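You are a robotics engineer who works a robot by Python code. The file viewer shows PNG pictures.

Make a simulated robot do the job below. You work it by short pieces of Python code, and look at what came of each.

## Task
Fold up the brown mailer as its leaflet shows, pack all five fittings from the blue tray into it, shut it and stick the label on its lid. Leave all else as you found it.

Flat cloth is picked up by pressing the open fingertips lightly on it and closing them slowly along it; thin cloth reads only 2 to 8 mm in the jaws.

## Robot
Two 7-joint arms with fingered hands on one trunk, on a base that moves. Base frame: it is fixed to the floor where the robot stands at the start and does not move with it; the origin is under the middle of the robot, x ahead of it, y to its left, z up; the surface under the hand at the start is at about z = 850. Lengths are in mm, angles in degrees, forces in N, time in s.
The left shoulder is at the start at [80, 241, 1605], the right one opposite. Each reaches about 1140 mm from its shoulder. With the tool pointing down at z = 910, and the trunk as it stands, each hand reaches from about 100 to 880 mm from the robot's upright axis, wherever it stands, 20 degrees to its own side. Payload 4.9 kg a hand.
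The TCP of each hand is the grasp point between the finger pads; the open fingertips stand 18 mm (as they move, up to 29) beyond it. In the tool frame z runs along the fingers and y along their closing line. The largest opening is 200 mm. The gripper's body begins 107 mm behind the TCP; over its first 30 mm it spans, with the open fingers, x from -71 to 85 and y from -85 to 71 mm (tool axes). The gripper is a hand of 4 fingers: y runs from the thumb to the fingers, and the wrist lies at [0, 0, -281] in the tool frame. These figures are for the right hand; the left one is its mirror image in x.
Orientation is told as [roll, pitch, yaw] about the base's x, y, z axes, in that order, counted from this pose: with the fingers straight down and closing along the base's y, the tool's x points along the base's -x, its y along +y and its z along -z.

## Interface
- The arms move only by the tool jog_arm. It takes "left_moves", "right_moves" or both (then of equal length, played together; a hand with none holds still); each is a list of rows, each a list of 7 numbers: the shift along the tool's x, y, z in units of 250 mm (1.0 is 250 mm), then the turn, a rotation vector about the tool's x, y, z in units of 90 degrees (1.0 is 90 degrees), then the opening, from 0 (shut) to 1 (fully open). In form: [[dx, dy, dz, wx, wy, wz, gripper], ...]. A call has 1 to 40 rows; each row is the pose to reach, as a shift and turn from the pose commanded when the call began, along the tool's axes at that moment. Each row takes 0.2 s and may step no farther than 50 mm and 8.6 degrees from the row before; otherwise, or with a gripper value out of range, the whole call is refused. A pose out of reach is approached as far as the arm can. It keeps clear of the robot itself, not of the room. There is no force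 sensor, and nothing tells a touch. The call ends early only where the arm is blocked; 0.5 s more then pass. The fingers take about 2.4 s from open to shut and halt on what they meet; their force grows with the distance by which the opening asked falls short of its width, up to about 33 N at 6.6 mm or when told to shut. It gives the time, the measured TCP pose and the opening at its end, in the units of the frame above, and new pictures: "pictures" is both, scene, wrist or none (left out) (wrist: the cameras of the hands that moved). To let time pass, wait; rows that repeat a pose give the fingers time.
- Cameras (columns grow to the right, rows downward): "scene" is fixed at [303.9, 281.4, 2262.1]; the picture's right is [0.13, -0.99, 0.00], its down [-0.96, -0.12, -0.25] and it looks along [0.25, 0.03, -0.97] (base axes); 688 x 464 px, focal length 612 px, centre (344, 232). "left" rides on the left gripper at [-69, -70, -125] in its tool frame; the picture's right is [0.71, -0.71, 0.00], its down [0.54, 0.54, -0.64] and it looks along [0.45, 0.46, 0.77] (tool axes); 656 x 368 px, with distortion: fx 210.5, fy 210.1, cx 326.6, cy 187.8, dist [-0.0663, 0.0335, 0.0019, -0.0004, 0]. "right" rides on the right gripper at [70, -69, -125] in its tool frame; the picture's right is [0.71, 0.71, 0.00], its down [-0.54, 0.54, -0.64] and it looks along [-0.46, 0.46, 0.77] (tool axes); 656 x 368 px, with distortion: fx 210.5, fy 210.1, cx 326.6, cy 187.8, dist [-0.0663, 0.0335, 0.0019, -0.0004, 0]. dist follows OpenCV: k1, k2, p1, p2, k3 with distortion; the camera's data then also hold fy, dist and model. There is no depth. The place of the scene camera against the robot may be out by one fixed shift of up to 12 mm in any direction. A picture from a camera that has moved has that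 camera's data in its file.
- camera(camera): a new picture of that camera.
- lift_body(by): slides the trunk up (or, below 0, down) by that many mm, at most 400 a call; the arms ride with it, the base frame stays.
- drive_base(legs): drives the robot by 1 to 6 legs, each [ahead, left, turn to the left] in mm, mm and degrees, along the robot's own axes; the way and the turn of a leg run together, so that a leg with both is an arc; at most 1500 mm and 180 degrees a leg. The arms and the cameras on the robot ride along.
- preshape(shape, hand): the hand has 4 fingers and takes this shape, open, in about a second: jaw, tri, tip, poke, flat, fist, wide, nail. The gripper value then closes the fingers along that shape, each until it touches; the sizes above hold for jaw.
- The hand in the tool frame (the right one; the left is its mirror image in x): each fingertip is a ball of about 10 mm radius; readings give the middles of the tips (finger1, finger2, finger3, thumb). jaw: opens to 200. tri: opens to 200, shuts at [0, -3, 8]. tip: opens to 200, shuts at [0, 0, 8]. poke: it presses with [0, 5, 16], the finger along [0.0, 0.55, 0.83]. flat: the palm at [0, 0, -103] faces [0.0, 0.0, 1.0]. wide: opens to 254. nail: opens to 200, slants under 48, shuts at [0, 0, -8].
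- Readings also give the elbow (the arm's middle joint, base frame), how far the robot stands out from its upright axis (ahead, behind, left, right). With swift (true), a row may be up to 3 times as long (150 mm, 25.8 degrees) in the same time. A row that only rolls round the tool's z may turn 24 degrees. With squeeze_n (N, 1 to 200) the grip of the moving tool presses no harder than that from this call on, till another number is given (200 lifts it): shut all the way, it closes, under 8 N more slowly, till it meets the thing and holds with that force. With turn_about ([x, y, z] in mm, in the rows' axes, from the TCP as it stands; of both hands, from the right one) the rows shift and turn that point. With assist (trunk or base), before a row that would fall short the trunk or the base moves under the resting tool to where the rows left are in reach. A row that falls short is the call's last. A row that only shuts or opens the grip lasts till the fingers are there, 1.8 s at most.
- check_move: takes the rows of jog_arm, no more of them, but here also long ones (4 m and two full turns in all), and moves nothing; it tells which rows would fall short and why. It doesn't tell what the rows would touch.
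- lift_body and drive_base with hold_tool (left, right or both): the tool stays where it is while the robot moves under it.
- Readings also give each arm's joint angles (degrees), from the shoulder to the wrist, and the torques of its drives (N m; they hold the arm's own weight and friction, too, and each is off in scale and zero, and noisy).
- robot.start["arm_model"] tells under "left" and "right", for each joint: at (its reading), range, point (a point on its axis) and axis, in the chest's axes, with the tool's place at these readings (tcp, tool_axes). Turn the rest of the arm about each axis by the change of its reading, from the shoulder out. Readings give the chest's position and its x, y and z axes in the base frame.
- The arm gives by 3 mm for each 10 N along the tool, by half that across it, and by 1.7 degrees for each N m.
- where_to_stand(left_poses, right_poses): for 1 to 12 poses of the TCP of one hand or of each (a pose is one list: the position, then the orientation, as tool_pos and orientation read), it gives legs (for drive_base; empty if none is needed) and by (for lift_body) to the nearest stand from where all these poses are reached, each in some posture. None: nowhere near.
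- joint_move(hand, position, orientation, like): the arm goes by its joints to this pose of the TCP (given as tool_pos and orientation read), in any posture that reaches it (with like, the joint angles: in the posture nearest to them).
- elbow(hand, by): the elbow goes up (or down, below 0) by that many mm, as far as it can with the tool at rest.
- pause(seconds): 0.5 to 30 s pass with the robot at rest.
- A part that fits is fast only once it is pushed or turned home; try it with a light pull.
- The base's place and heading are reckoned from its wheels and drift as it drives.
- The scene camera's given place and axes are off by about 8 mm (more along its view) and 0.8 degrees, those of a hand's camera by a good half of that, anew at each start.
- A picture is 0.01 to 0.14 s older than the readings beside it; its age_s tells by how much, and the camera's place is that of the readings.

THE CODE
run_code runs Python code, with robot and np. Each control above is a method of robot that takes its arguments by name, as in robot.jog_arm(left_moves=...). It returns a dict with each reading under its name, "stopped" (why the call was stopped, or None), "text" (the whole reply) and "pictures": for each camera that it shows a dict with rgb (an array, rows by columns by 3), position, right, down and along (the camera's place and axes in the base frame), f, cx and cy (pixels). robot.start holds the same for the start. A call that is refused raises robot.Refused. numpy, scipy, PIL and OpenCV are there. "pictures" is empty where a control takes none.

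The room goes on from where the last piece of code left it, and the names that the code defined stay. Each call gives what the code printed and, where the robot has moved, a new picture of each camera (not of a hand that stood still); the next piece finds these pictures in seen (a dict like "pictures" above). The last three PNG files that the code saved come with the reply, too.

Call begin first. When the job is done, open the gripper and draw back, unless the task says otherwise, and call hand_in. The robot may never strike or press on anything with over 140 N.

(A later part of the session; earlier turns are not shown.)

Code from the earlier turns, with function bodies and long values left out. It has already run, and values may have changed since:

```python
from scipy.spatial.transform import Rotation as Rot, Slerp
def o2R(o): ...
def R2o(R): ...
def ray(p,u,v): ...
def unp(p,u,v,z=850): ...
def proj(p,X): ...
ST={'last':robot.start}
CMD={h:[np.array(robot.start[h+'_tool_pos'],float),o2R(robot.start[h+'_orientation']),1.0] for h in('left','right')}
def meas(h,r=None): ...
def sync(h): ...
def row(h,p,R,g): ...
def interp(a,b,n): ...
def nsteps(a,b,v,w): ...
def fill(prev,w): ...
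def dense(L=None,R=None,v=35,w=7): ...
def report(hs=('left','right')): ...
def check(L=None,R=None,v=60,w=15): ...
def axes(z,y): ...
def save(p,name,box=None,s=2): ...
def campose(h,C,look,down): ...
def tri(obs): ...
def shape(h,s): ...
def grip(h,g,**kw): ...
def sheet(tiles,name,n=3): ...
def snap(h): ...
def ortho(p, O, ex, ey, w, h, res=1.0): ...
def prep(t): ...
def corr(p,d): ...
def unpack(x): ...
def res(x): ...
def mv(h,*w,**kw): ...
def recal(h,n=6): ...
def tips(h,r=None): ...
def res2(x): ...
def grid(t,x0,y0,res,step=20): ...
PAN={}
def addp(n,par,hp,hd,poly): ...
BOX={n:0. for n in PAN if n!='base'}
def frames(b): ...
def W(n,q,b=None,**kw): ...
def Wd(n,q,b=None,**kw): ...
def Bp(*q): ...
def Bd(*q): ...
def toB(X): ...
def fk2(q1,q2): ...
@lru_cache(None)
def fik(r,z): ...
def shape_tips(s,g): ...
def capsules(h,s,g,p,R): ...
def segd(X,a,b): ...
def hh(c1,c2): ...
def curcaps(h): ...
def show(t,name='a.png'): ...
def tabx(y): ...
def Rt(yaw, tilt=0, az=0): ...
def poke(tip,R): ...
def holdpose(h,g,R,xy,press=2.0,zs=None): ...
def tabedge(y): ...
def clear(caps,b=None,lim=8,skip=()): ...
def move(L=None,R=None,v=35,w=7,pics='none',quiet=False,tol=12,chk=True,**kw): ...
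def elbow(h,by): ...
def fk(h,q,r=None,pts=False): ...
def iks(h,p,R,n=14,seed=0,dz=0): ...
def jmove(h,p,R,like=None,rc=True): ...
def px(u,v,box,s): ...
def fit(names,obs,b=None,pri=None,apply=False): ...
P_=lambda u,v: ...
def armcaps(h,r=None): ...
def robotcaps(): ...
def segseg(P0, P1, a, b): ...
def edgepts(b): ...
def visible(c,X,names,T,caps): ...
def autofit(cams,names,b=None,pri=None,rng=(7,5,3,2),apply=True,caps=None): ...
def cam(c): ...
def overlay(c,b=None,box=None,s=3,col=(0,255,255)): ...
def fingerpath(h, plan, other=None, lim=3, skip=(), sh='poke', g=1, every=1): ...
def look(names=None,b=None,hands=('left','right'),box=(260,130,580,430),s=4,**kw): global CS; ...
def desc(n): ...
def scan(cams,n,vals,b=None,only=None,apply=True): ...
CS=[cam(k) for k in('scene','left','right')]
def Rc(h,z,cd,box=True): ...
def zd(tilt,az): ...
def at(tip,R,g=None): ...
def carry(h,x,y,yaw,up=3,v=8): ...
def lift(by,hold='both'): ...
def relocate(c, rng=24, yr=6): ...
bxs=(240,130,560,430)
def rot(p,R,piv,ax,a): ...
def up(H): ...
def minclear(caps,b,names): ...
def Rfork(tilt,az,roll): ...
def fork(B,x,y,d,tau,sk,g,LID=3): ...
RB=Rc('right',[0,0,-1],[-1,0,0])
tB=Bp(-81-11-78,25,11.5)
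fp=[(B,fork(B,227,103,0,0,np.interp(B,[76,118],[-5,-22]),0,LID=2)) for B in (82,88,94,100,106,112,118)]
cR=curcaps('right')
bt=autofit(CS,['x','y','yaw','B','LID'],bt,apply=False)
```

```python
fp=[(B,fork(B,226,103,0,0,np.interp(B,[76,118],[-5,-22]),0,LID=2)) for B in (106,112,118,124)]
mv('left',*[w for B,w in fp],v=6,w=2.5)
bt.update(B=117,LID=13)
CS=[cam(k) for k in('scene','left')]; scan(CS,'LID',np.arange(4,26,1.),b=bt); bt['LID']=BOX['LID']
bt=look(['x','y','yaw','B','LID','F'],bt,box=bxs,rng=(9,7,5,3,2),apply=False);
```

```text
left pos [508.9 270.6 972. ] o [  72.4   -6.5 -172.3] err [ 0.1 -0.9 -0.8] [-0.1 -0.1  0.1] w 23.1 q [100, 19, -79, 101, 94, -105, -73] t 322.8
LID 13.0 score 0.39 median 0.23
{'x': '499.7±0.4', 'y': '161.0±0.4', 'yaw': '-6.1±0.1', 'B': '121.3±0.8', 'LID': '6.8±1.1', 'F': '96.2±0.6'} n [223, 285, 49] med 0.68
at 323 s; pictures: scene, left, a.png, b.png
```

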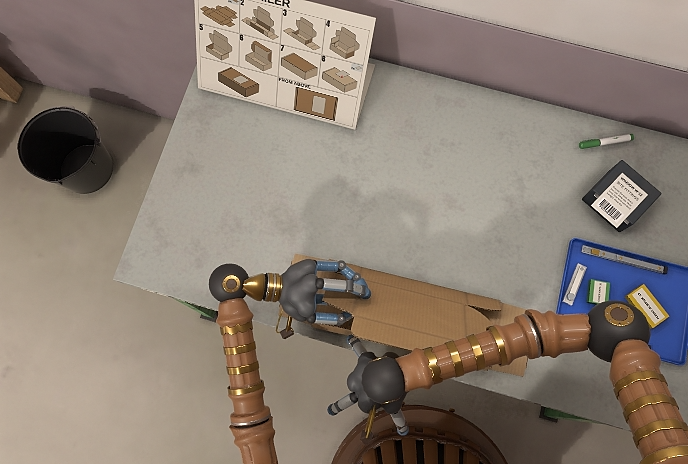

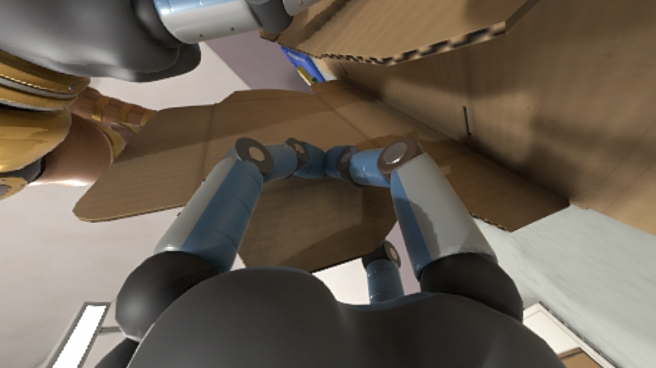

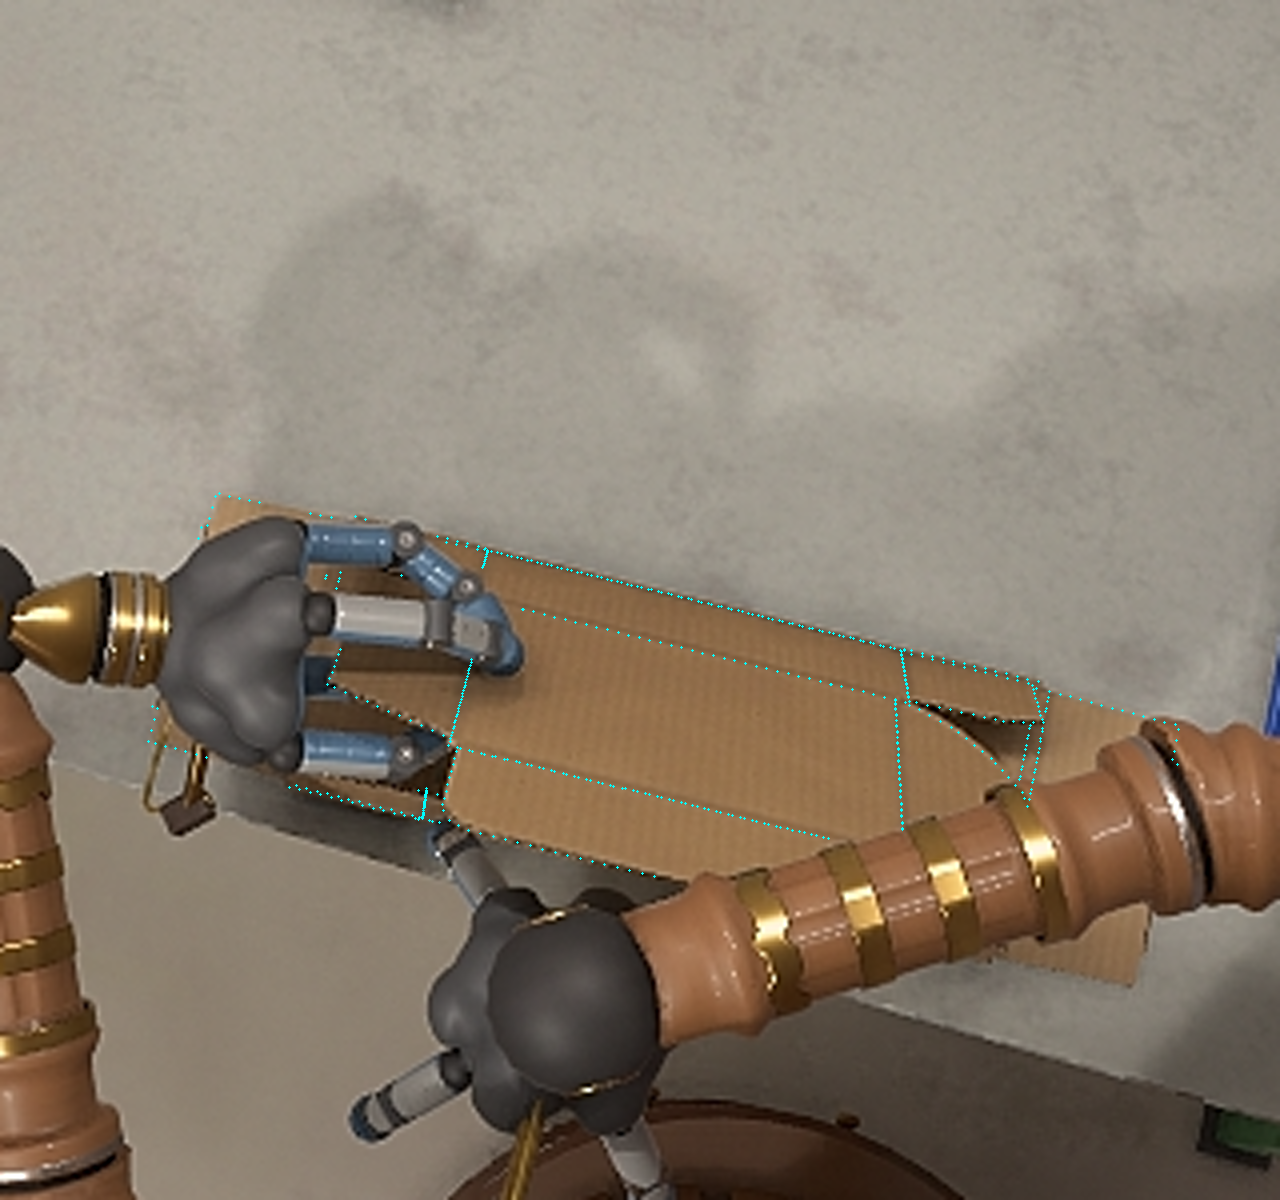

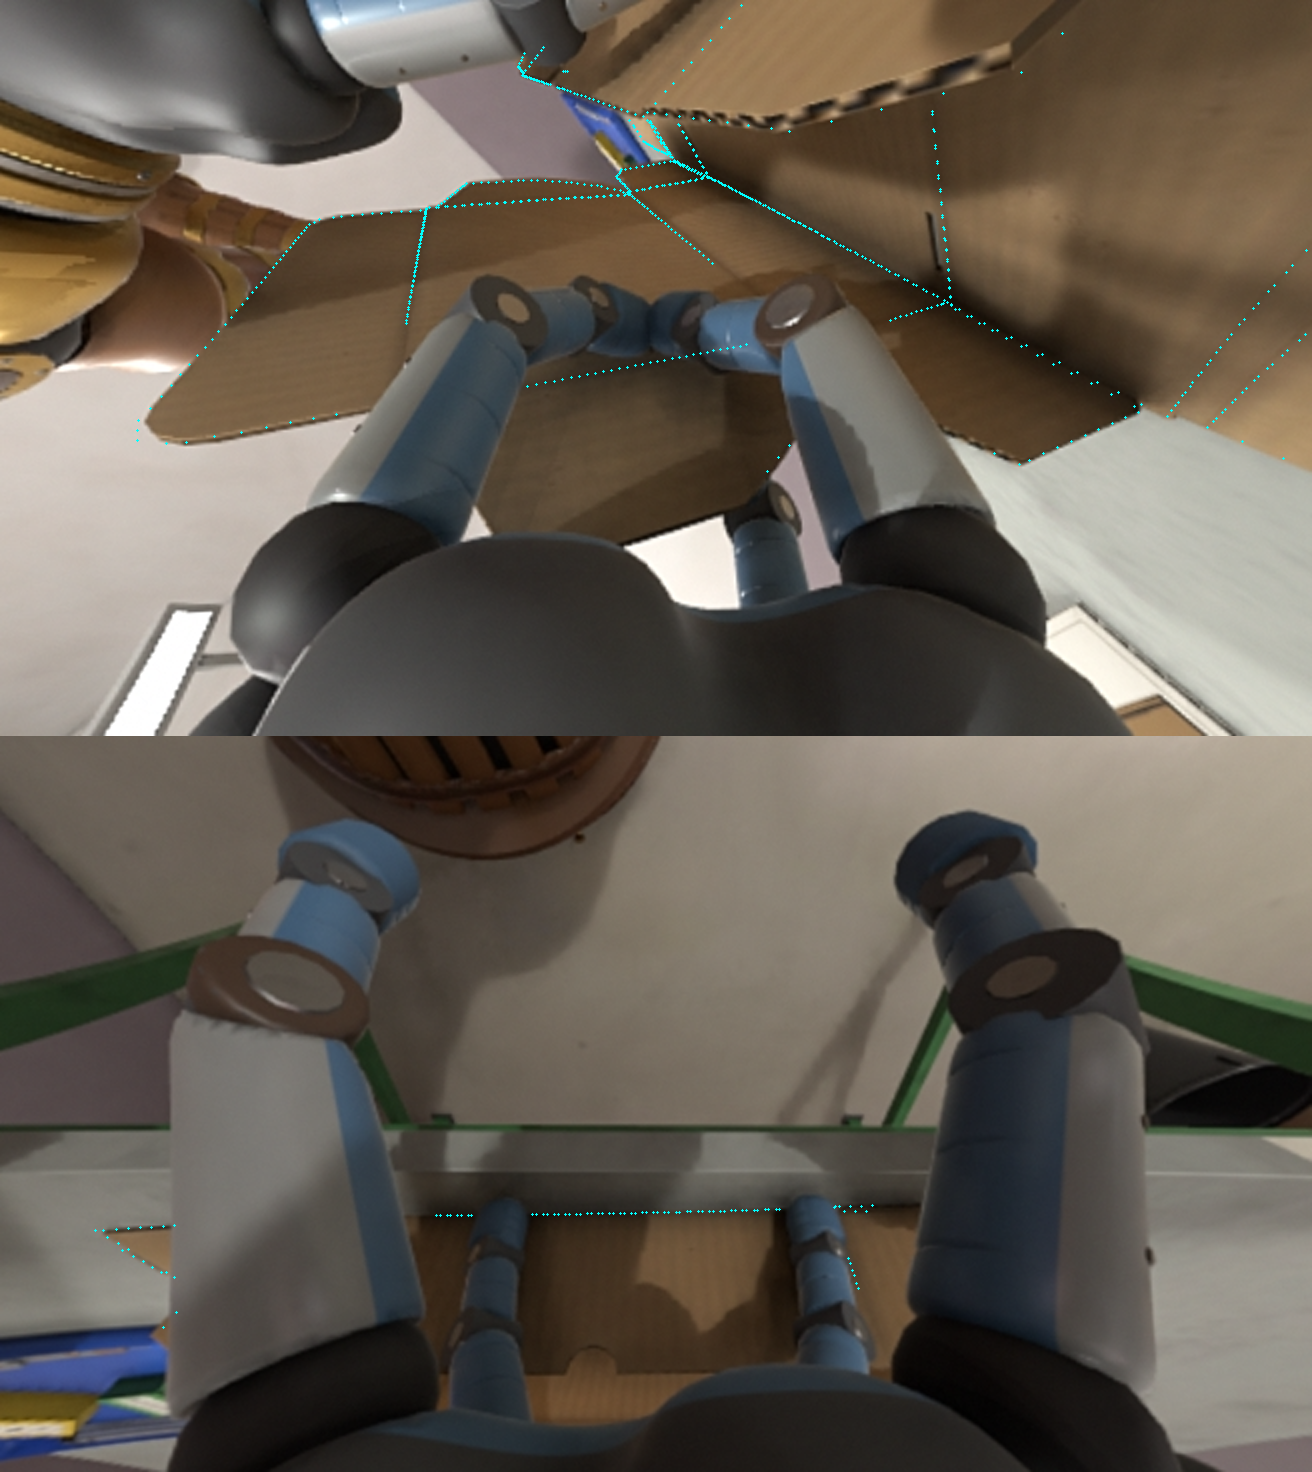

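```python
robot.pause(seconds=3)
mv('left',*[fork(B,227,103,0,0,np.interp(B,[76,118],[-5,-22]),0,LID=2) for B in (118,110,102,96,90)],v=8,w=3)
mv('left',(None,None,0.45),(None,None,0.45),squeeze_n=200); robot.pause(seconds=1)
bt.update(B=90,LID=2)
CS=[cam(k) for k in('scene','left')]; scan(CS,'B',np.arange(76,104,1.),b=bt); bt['B']=BOX['B']
look(['x','y','yaw','B','LID','F'],{**bt,'z':851.5,'ry':0,'rx':0},box=bxs,rng=(7,5,3,2));
```

```text
left pos [589.9 260.2 997.7] o [  75.4  -42.3 -177.5] err [-0.5 -0.6 -1.2] [0.1 0.3 0. ] w 24.0 q [70, 36, -69, 79, 113, -101, -46] t 329.0
left pos [589.7 260.  997.7] o [  75.5  -42.2 -177.5] err [-0.7 -0.8 -1.2] [0.  0.2 0.1] w 91.0 q [70, 36, -69, 79, 113, -101, -46] t 330.9
B 89.0 score 0.43 median 0.23
{'x': '500.0±0.3', 'y': '158.9±0.6', 'yaw': '-6.4±0.1', 'B': '90.3±0.5', 'LID': '0.7±0.7', 'F': '94.6±0.5'} n [365, 156, 50] med 0.41
at 332 s; pictures: scene, left, a.png, b.png
```

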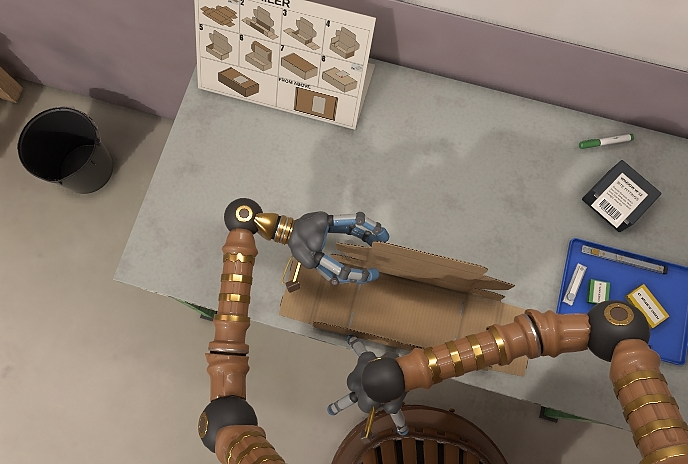

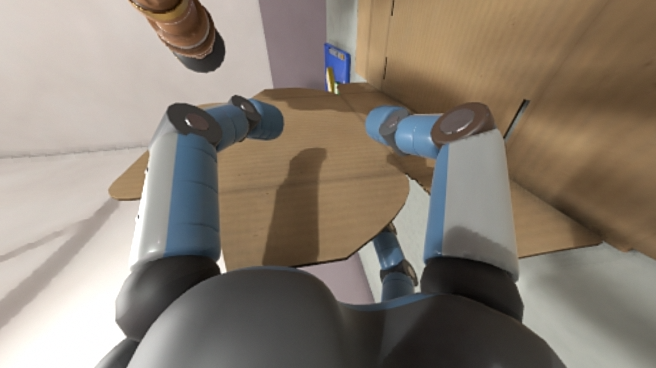

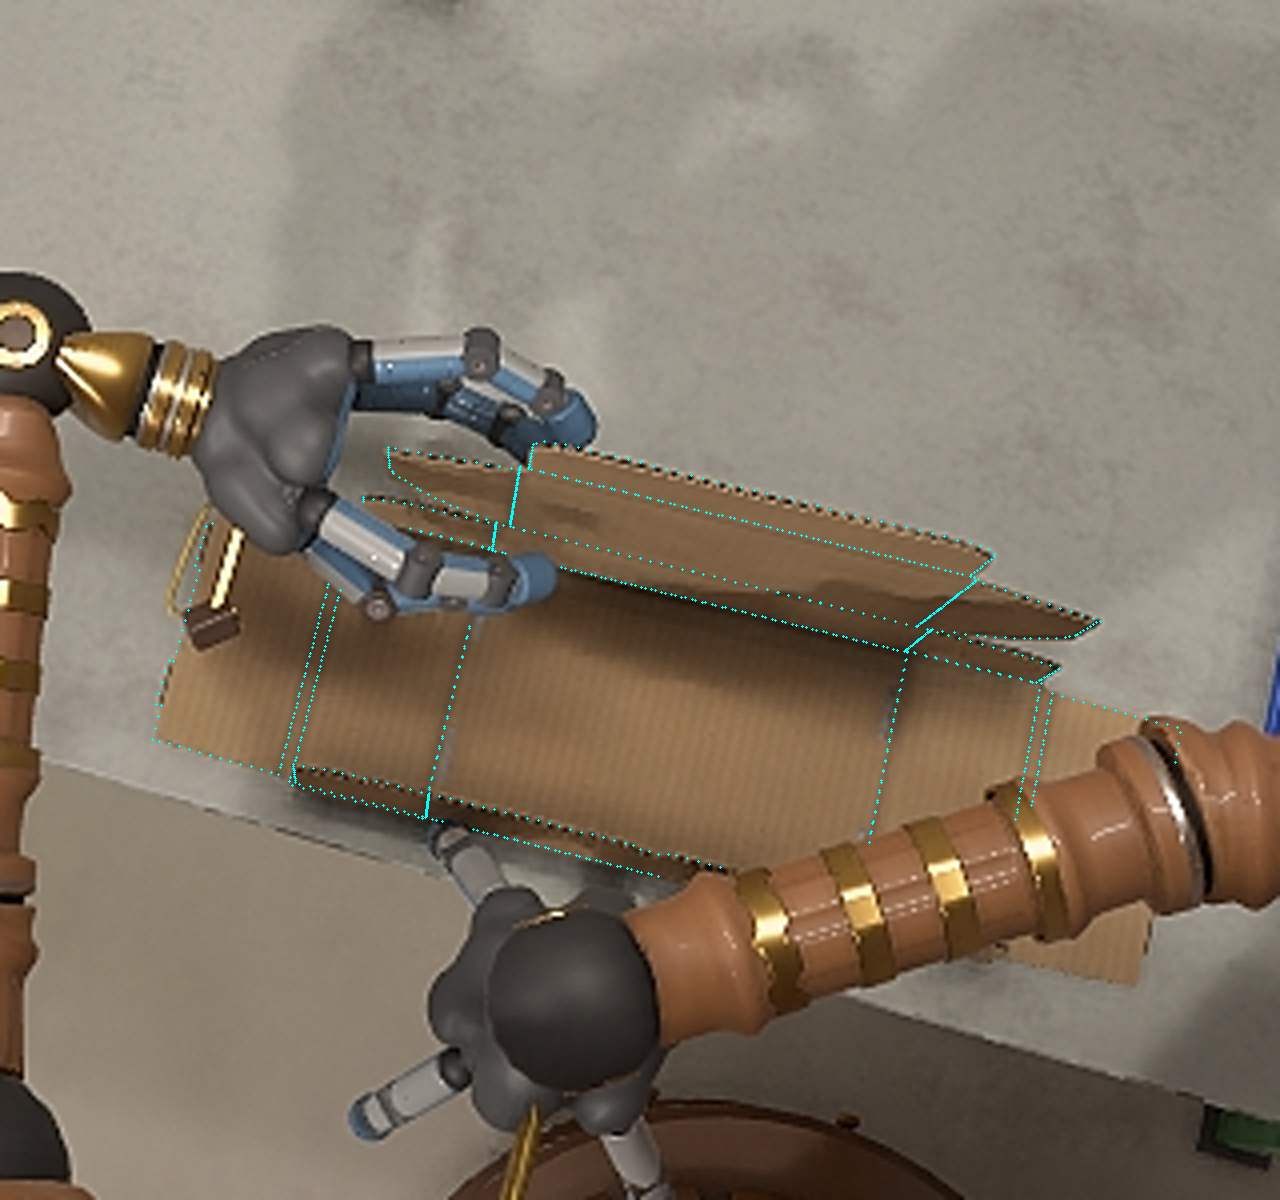

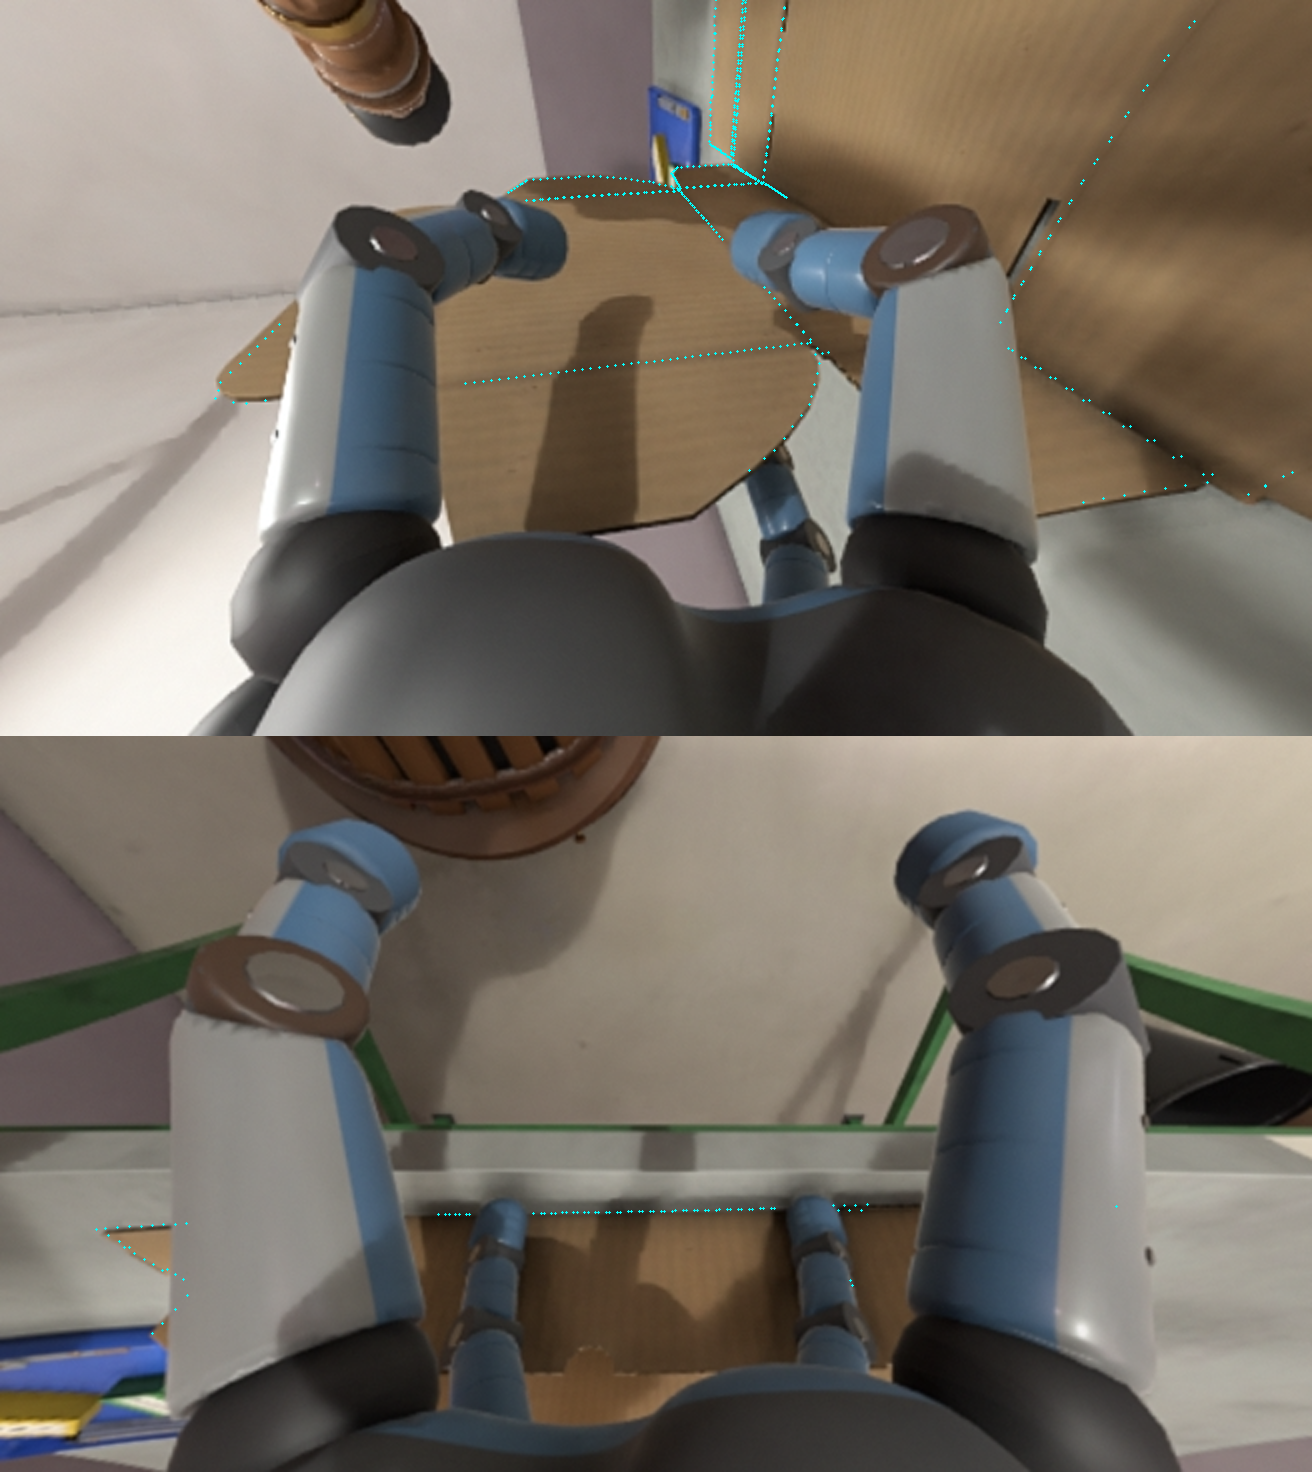

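```python
mv('left',(CMD['left'][0]+Bd(0,130,35),),v=20)
mv('right',(CMD['right'][0]+Bd(-12,0,0),),(CMD['right'][0]+Bd(-15,0,110),),v=20)
mv('right',(None,None,0.2),(None,None,0.2))
lift(110)
def earangle(caps,n,b,lo=0):
    # smallest fold angle at which ear n is free of the hand, coming from 150 degrees
    for a in np.arange(150,lo-1,-2.):
        T=frames({**b,n:a}); X=PAN[n]['pts'][::2]@T[n][0].T+T[n][1]
        ds=[(segd(X,p,e).min()-r-1.3,cn) for cn,p,e,r in caps if cn[:2] in('th','f2')]
        if min(ds)[0]<0: return a,min(ds)[1]
    return lo,''
def earpose(h,y,z,g,tilt):
    s=1 if h=='left' else -1
    return at(Bp(0,s*y,z),Rt(-90,tilt,-90*s),g)
EW=[(186,17,1.0,0),(186,17,.8,0),(184,17,.62,0),(178,19,.48,0),(168,25,.34,0),(156,38,.24,5),(140,50,.17,10),(124,56,.15,15),(110,56,.15,17)]
RH=Rc('right',zd(10,90),[-1,0,0]); pH=holdpose('right',0.2,RH,(-2,-92),press=4,zs=854); cH=capsules('right','jaw',0.2,pH,RH); print(clear(cH,lim=10))
for w in EW:
    p,R,g=earpose('left',*w); cp=capsules('left','tip',g,p,R); a1=earangle(cp,'eFL',BOX); a2=earangle(cp,'eBL',BOX)
    print(w,a1,a2,clear(cp,{**BOX,'eFL':a1[0],'eBL':a2[0]},7),hh(cp,cH))
```

```text
left pos [ 604.6  389.9 1033.3] o [  75.6  -42.2 -177.4] err [-0.2 -0.1 -0.6] [-0.   0.1  0.3] w 91.0 q [69, 48, -67, 65, 121, -109, -52] t 333.7
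right pos [318.4 210.8 982.2] o [ -0.4   0.1 -52.6] err [ 0.8 -0.3  1.2] [-0.2  0.4  0.2] w 197.8 q [-4, 67, -95, 115, 67, -96, 82] t 335.5
right pos [318.7 210.8 982.3] o [ -0.4   0.1 -52.6] err [ 1.1 -0.3  1.3] [-0.2  0.4  0.2] w 38.9 q [-4, 67, -95, 115, 67, -96, 82] t 339.0
left pos [ 605.4  389.2 1033.8] o [  75.5  -42.2 -177.5] err [ 0.6 -0.8 -0.1] [0.  0.2 0.1] w 91.0 q [62, 47, -70, 47, 118, -109, -69] t 341.3
right pos [318.7 210.6 981.7] o [ -0.5   0.1 -52.6] err [ 1.1 -0.5  0.7] [-0.2  0.5  0.2] w 40.0 q [-4, 61, -104, 108, 59, -87, 79] t 341.3
[5.6, 4.7, 1526.6] None
{'f1tip/base': 4.9, 'f2tip/base': 5.0, 'f3tip/base': -2.3, 'thtip/base': -2.3, 'f1tip/table': 7.4, 'f2tip/table': 7.4, 'f3tip/table': 0.0, 'thtip/table': 0.0}
(186, 17, 1.0, 0) (0, '') (0, '') {'tha/eFL': 5.5, 'thb/eFL': 6.3, 'f2a/eBL': 1.3, 'f2b/eBL': 1.5, 'palm/WL': 4.4} (66.1, 'f1tip', 'f2b')
(186, 17, 0.8, 0) (np.float64(0.0), 'thtip') (np.float64(0.0), 'f2tip') {'thtip/eFL': -0.6, 'f2a/eBL': 4.6, 'f2b/eBL': 2.6, 'f2tip/eBL': -1.8, 'palm/WL': 4.4} (66.1, 'f1tip', 'f2b')
(184, 17, 0.62, 0) (np.float64(16.0), 'thtip') (np.float64(18.0), 'f2tip') {'thtip/eFL': -1.8, 'f2tip/eBL': -1.0, 'f2tip/SL': 6.0, 'thtip/SL': 6.0, 'palm/WL': 4.1} (64.3, 'f1tip', 'f2b')
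(178, 19, 0.48, 0) (np.float64(32.0), 'thtip') (np.float64(34.0), 'f2tip') {'thtip/eFL': -0.7, 'f2tip/eBL': 0.0, 'f2a/WL': 6.2, 'palm/WL': 3.9} (58.8, 'f1tip', 'f2b')
(168, 25, 0.34, 0) (np.float64(50.0), 'thtip') (np.float64(50.0), 'f2tip') {'thtip/eFL': -0.1, 'f2tip/eBL': -1.2, 'f2a/WL': 3.3, 'palm/WL': 3.7} (50.1, 'f1tip', 'f2b')
(156, 38, 0.24, 5) (np.float64(66.0), 'thtip') (np.float64(66.0), 'f2tip') {'thtip/eFL': 0.1, 'f2tip/eBL': -1.1, 'f2a/WL': 2.7, 'f2b/WL': 5.8, 'palm/WL': 3.5} (43.5, 'f1tip', 'f2a')
(140, 50, 0.17, 10) (np.float64(84.0), 'thtip') (np.float64(84.0), 'f2tip') {'thb/eFL': 3.9, 'thtip/eFL': -0.8, 'f2b/eBL': 3.4, 'f2tip/eBL': -1.1, 'f2a/WL': 4.6, 'f2b/WL': 5.6, 'palm/WL': 3.3} (37.3, 'f1tip', 'f2a')
(124, 56, 0.15, 15) (np.float64(104.0), 'thtip') (np.float64(102.0), 'f2tip') {'thb/eFL': -0.0, 'thtip/eFL': -0.0, 'f2b/eBL': 0.1, 'f2tip/eBL': 0.0, 'f2a/WL': 6.1, 'palm/WL': 3.2} (19.5, 'f1tip', 'palm')
(110, 56, 0.15, 17) (np.float64(126.0), 'thb') (np.float64(122.0), 'f2b') {'thb/eFL': -0.7, 'thtip/eFL': -0.5, 'f2b/eBL': -0.0, 'f2tip/eBL': 0.1, 'f2a/WL': 6.2, 'palm/WL': 3.3} (8.3, 'f1tip', 'palm')
at 341 s; pictures: scene, right, left
```

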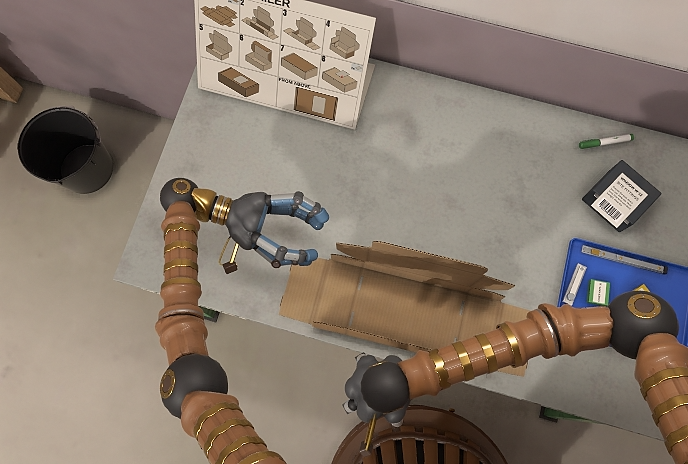

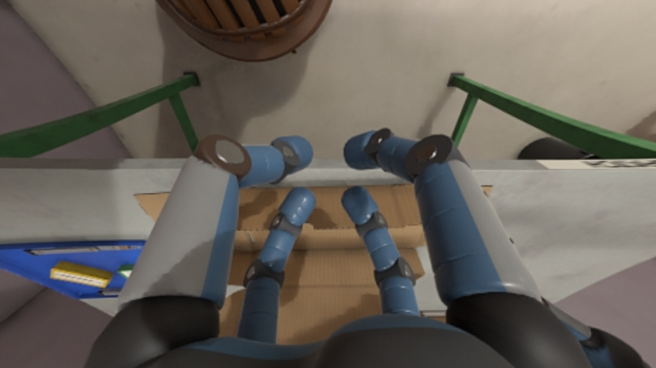

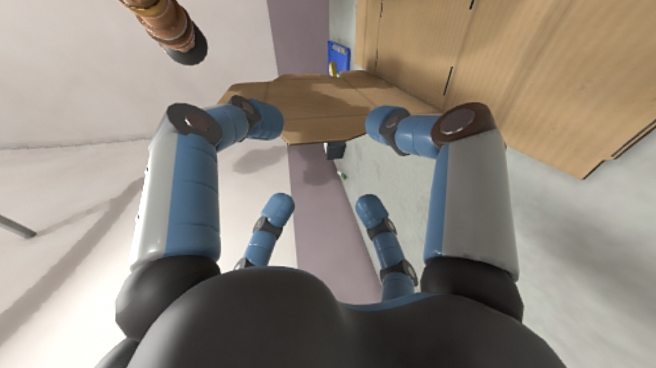

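```python
def earpose(h,y,z,g,tilt,lean=3):
    s=1 if h=='left' else -1
    R=Rot.from_rotvec(Bd(0,-1,0)*np.radians(lean)).as_matrix()@Rt(-90,tilt,-90*s)
    return at(Bp(1,s*y,z),R,g)
EW=[(186,22,1.0,0),(186,21,.8,0),(184,20,.62,0),(178,21,.48,0),(168,26,.34,0),(156,38,.24,5),(140,50,.17,10),(124,56,.15,15),(113,56,.15,17)]
RH=Rc('right',zd(20,90),[-1,0,0]); pH=holdpose('right',0.2,RH,(-2,-106),press=4,zs=854.5); cH=capsules('right','jaw',0.2,pH,RH); print(clear(cH,lim=12))
mv('right',(pH+[0,0,120]+Bd(-30,0,0),RH),(pH+[0,0,90],RH),(pH+[0,0,15],))
mv('right',(pH,),v=4)
w=earpose('left',320,180,1,0); mv('left',w[:2]); shape('left','tip')
mv('left',earpose('left',300,40,1,0))
mv('left',earpose('left',*EW[0]),v=15)
look(['x','y','yaw','B','F'],box=bxs);
```

```text
{'f3b/base': 7.7, 'f3tip/base': -1.9, 'thb/base': 7.7, 'thtip/base': -2.0, 'f3b/SR': 8.0, 'f3tip/SR': 6.8, 'thb/SR': 8.0, 'thtip/SR': 6.8, 'palm/WR': 10.4, 'f3b/table': 10.2, 'f3tip/table': 0.5, 'thb/table': 10.2, 'thtip/table': 0.5}
right pos [489.4  71.4 889.5] o [ 14.5  13.8 -49.8] err [ 1.2  0.6 -0.8] [-0.1 -0.2 -0.2] w 39.6 q [32, 60, -119, 106, 50, -55, 50] t 343.8
right pos [487.9  69.9 879.2] o [ 14.4  13.8 -49.8] err [-0.3 -0.9  3.9] [-0.2 -0.1 -0.2] w 40.2 q [32, 60, -120, 105, 50, -54, 49] t 344.9
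left pos [ 534.3  476.4 1040.1] o [  3.4   0.3 -96.5] err [-1.7 -0.5  0.6] [ 0.3 -0.4 -0.1] w 91.0 q [90, 56, -95, 115, 55, -97, 17] t 348.0
left pos [534.2 457.3 900.4] o [  3.2   0.  -96.5] err [0.4 0.3 0.9] [-0.  -0.2 -0.1] w 198.9 q [91, 48, -105, 104, 45, -85, 13] t 350.9
left pos [521.5 343.5 882.2] o [  3.2   0.  -96.5] err [ 0.3 -0.2  0.7] [-0.  -0.2 -0.1] w 198.9 q [88, 42, -110, 109, 38, -88, 24] t 353.1
{'x': '499.5±0.2', 'y': '159.3±0.4', 'yaw': '-6.3±0.1', 'B': '90.2±0.1', 'F': '94.7±0.3'} n [324, 112, 213] med 0.62
at 353 s; pictures: scene, right, left, a.png, b.png
```

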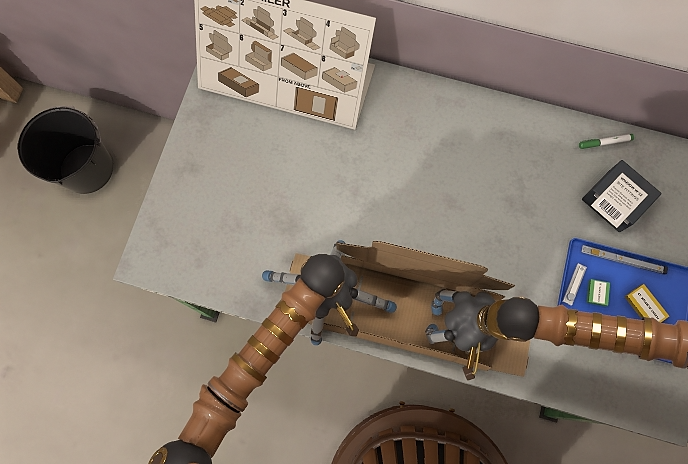

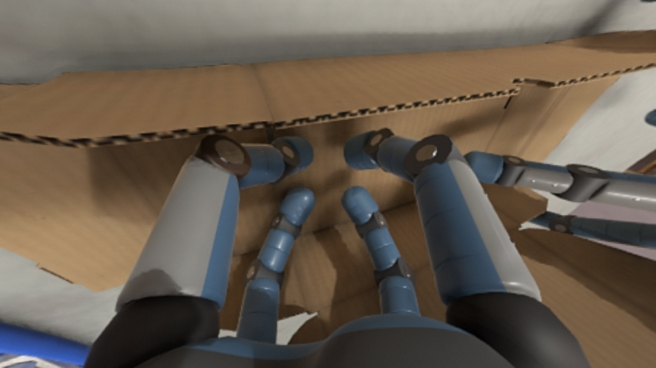

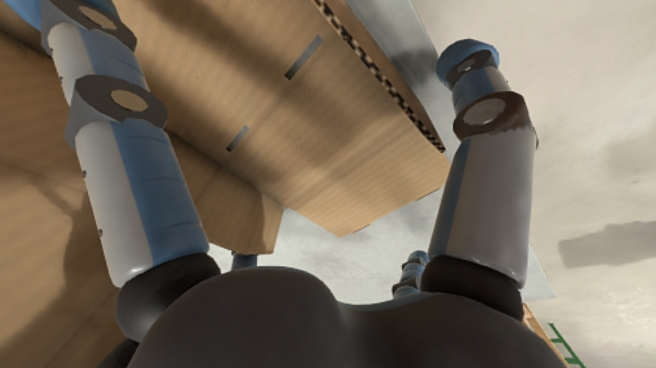

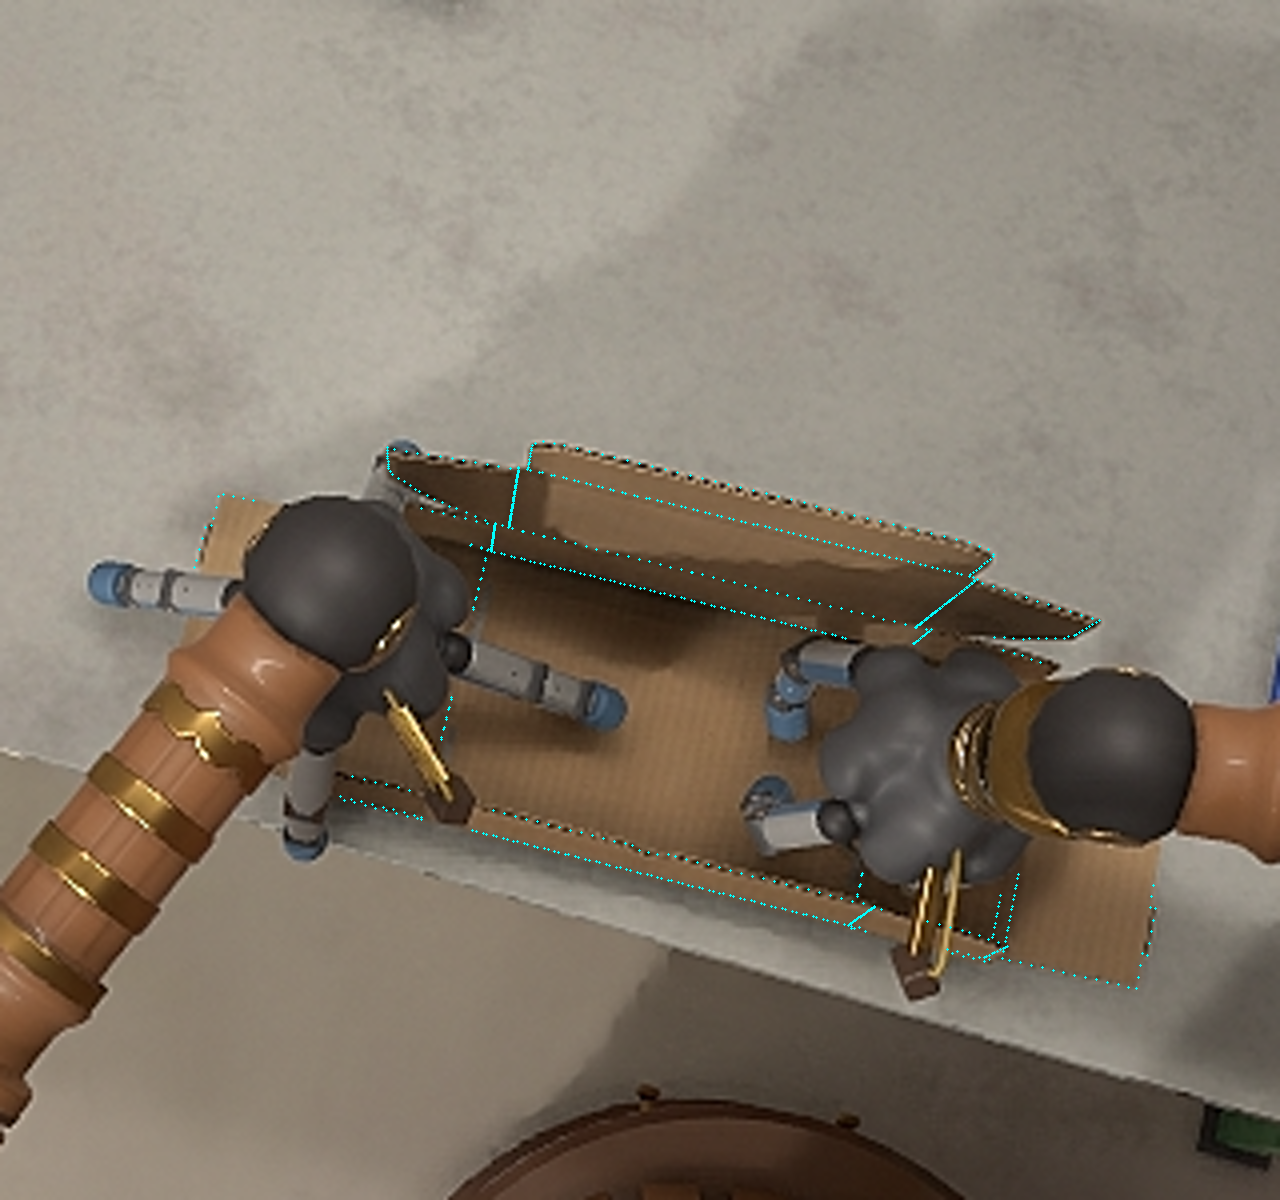

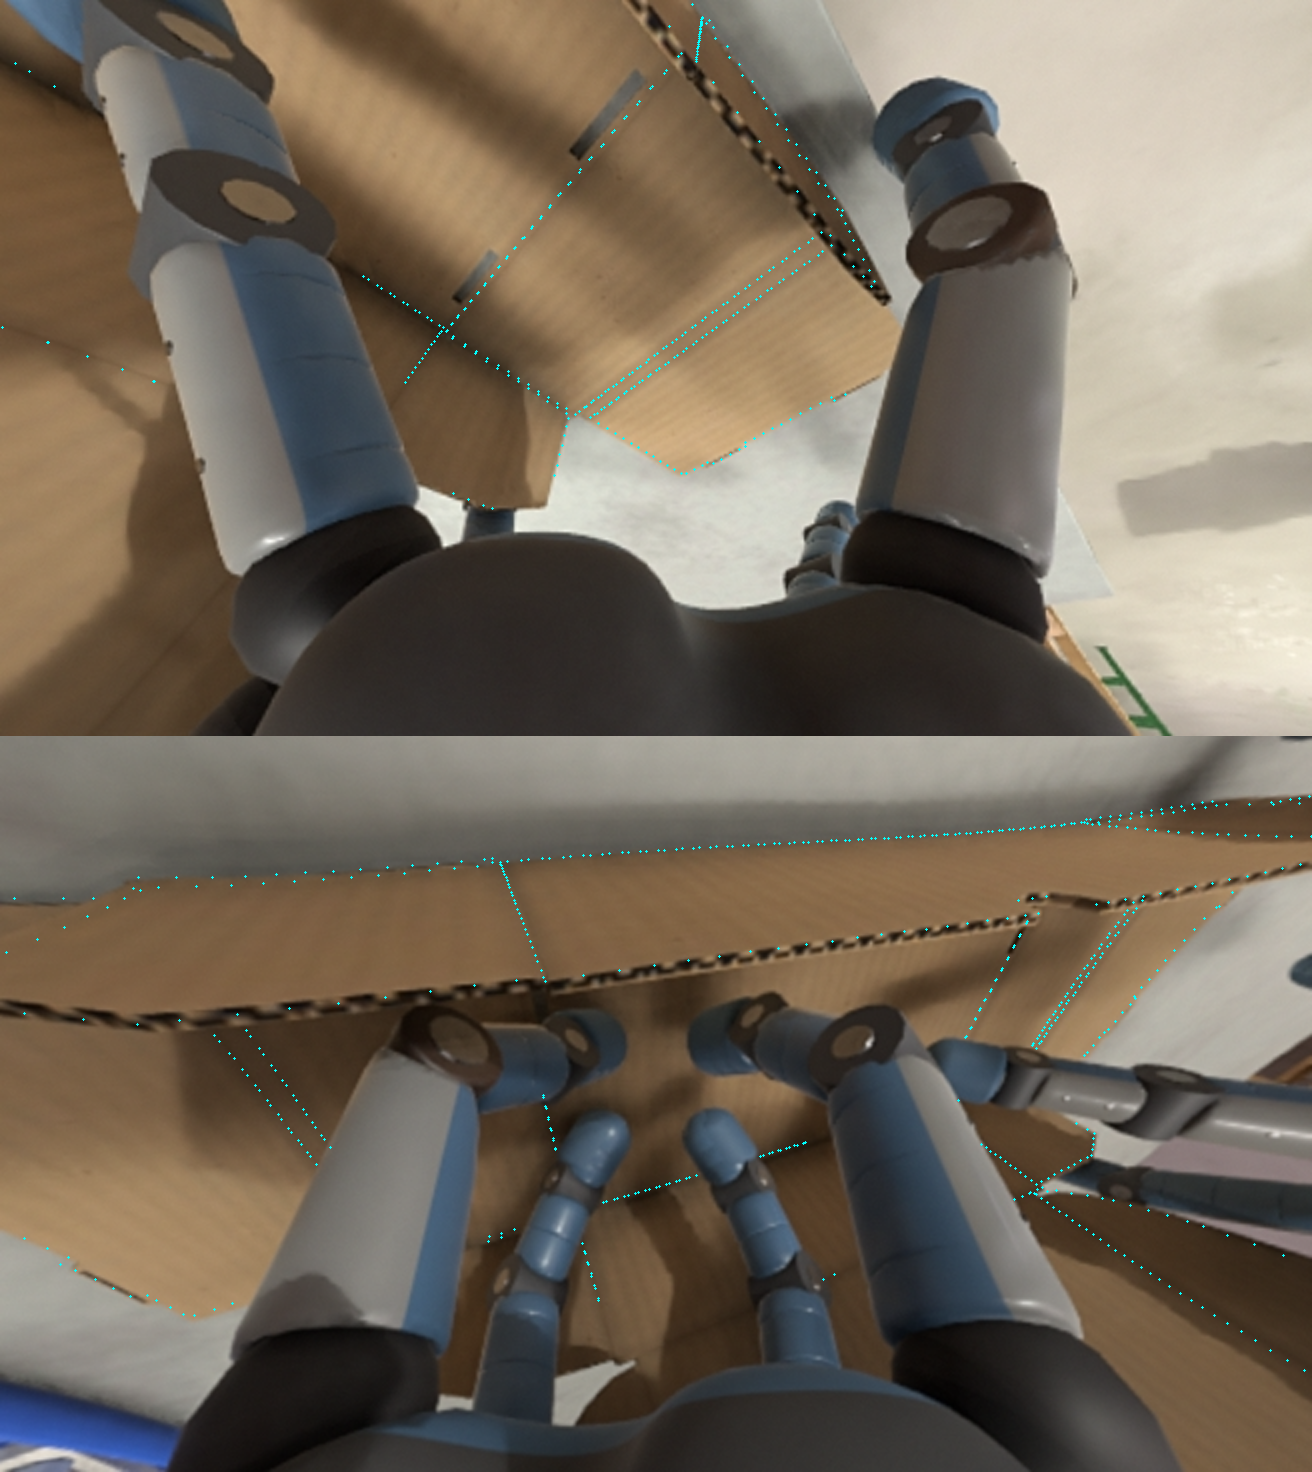

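```python
def nsteps(a,b,v,w):
    d=np.linalg.norm(np.array(b[0])-np.array(a[0])); an=np.degrees(Rot.from_matrix(a[1].T@b[1]).magnitude())
    return max(1,int(np.ceil(max(d/v,an/w,abs(a[2]-b[2])/0.05 if d>0.01 else 0)-1e-6)))
_dense0=dense
def dense(L=None,R=None,v=35,w=7):
    out=_dense0(L,R,v,w)
    for h,rows in out.items():
        g=CMD[h][2]; gf=rows[-1][2]
        for i,(p,R_,x) in enumerate(rows):
            if abs(x-g)>=0.018 or i==len(rows)-1: g=gf if abs(x-gf)<0.018 else x
            rows[i]=(p,R_,g)
    return out
mv('left',*[earpose('left',*w) for w in EW[1:5]],v=4,w=2)
look(['eFL','eBL','B','F'],{'eFL':50,'eBL':50},box=bxs);
```

```text
left pos [518.5 328.8 884.4] o [  3.2   0.  -96.4] err [ 0.1  2.6 -1.1] [-0.  -0.2 -0.1] w 108.4 q [87, 42, -111, 110, 37, -89, 25] t 359.3
{'eFL': '60.3±0.4', 'eBL': '60.7±1.0', 'B': '90.5±0.1', 'F': '91.7±0.2'} n [331, 117, 209] med 0.56
at 359 s; pictures: scene, left, a.png, b.png
```

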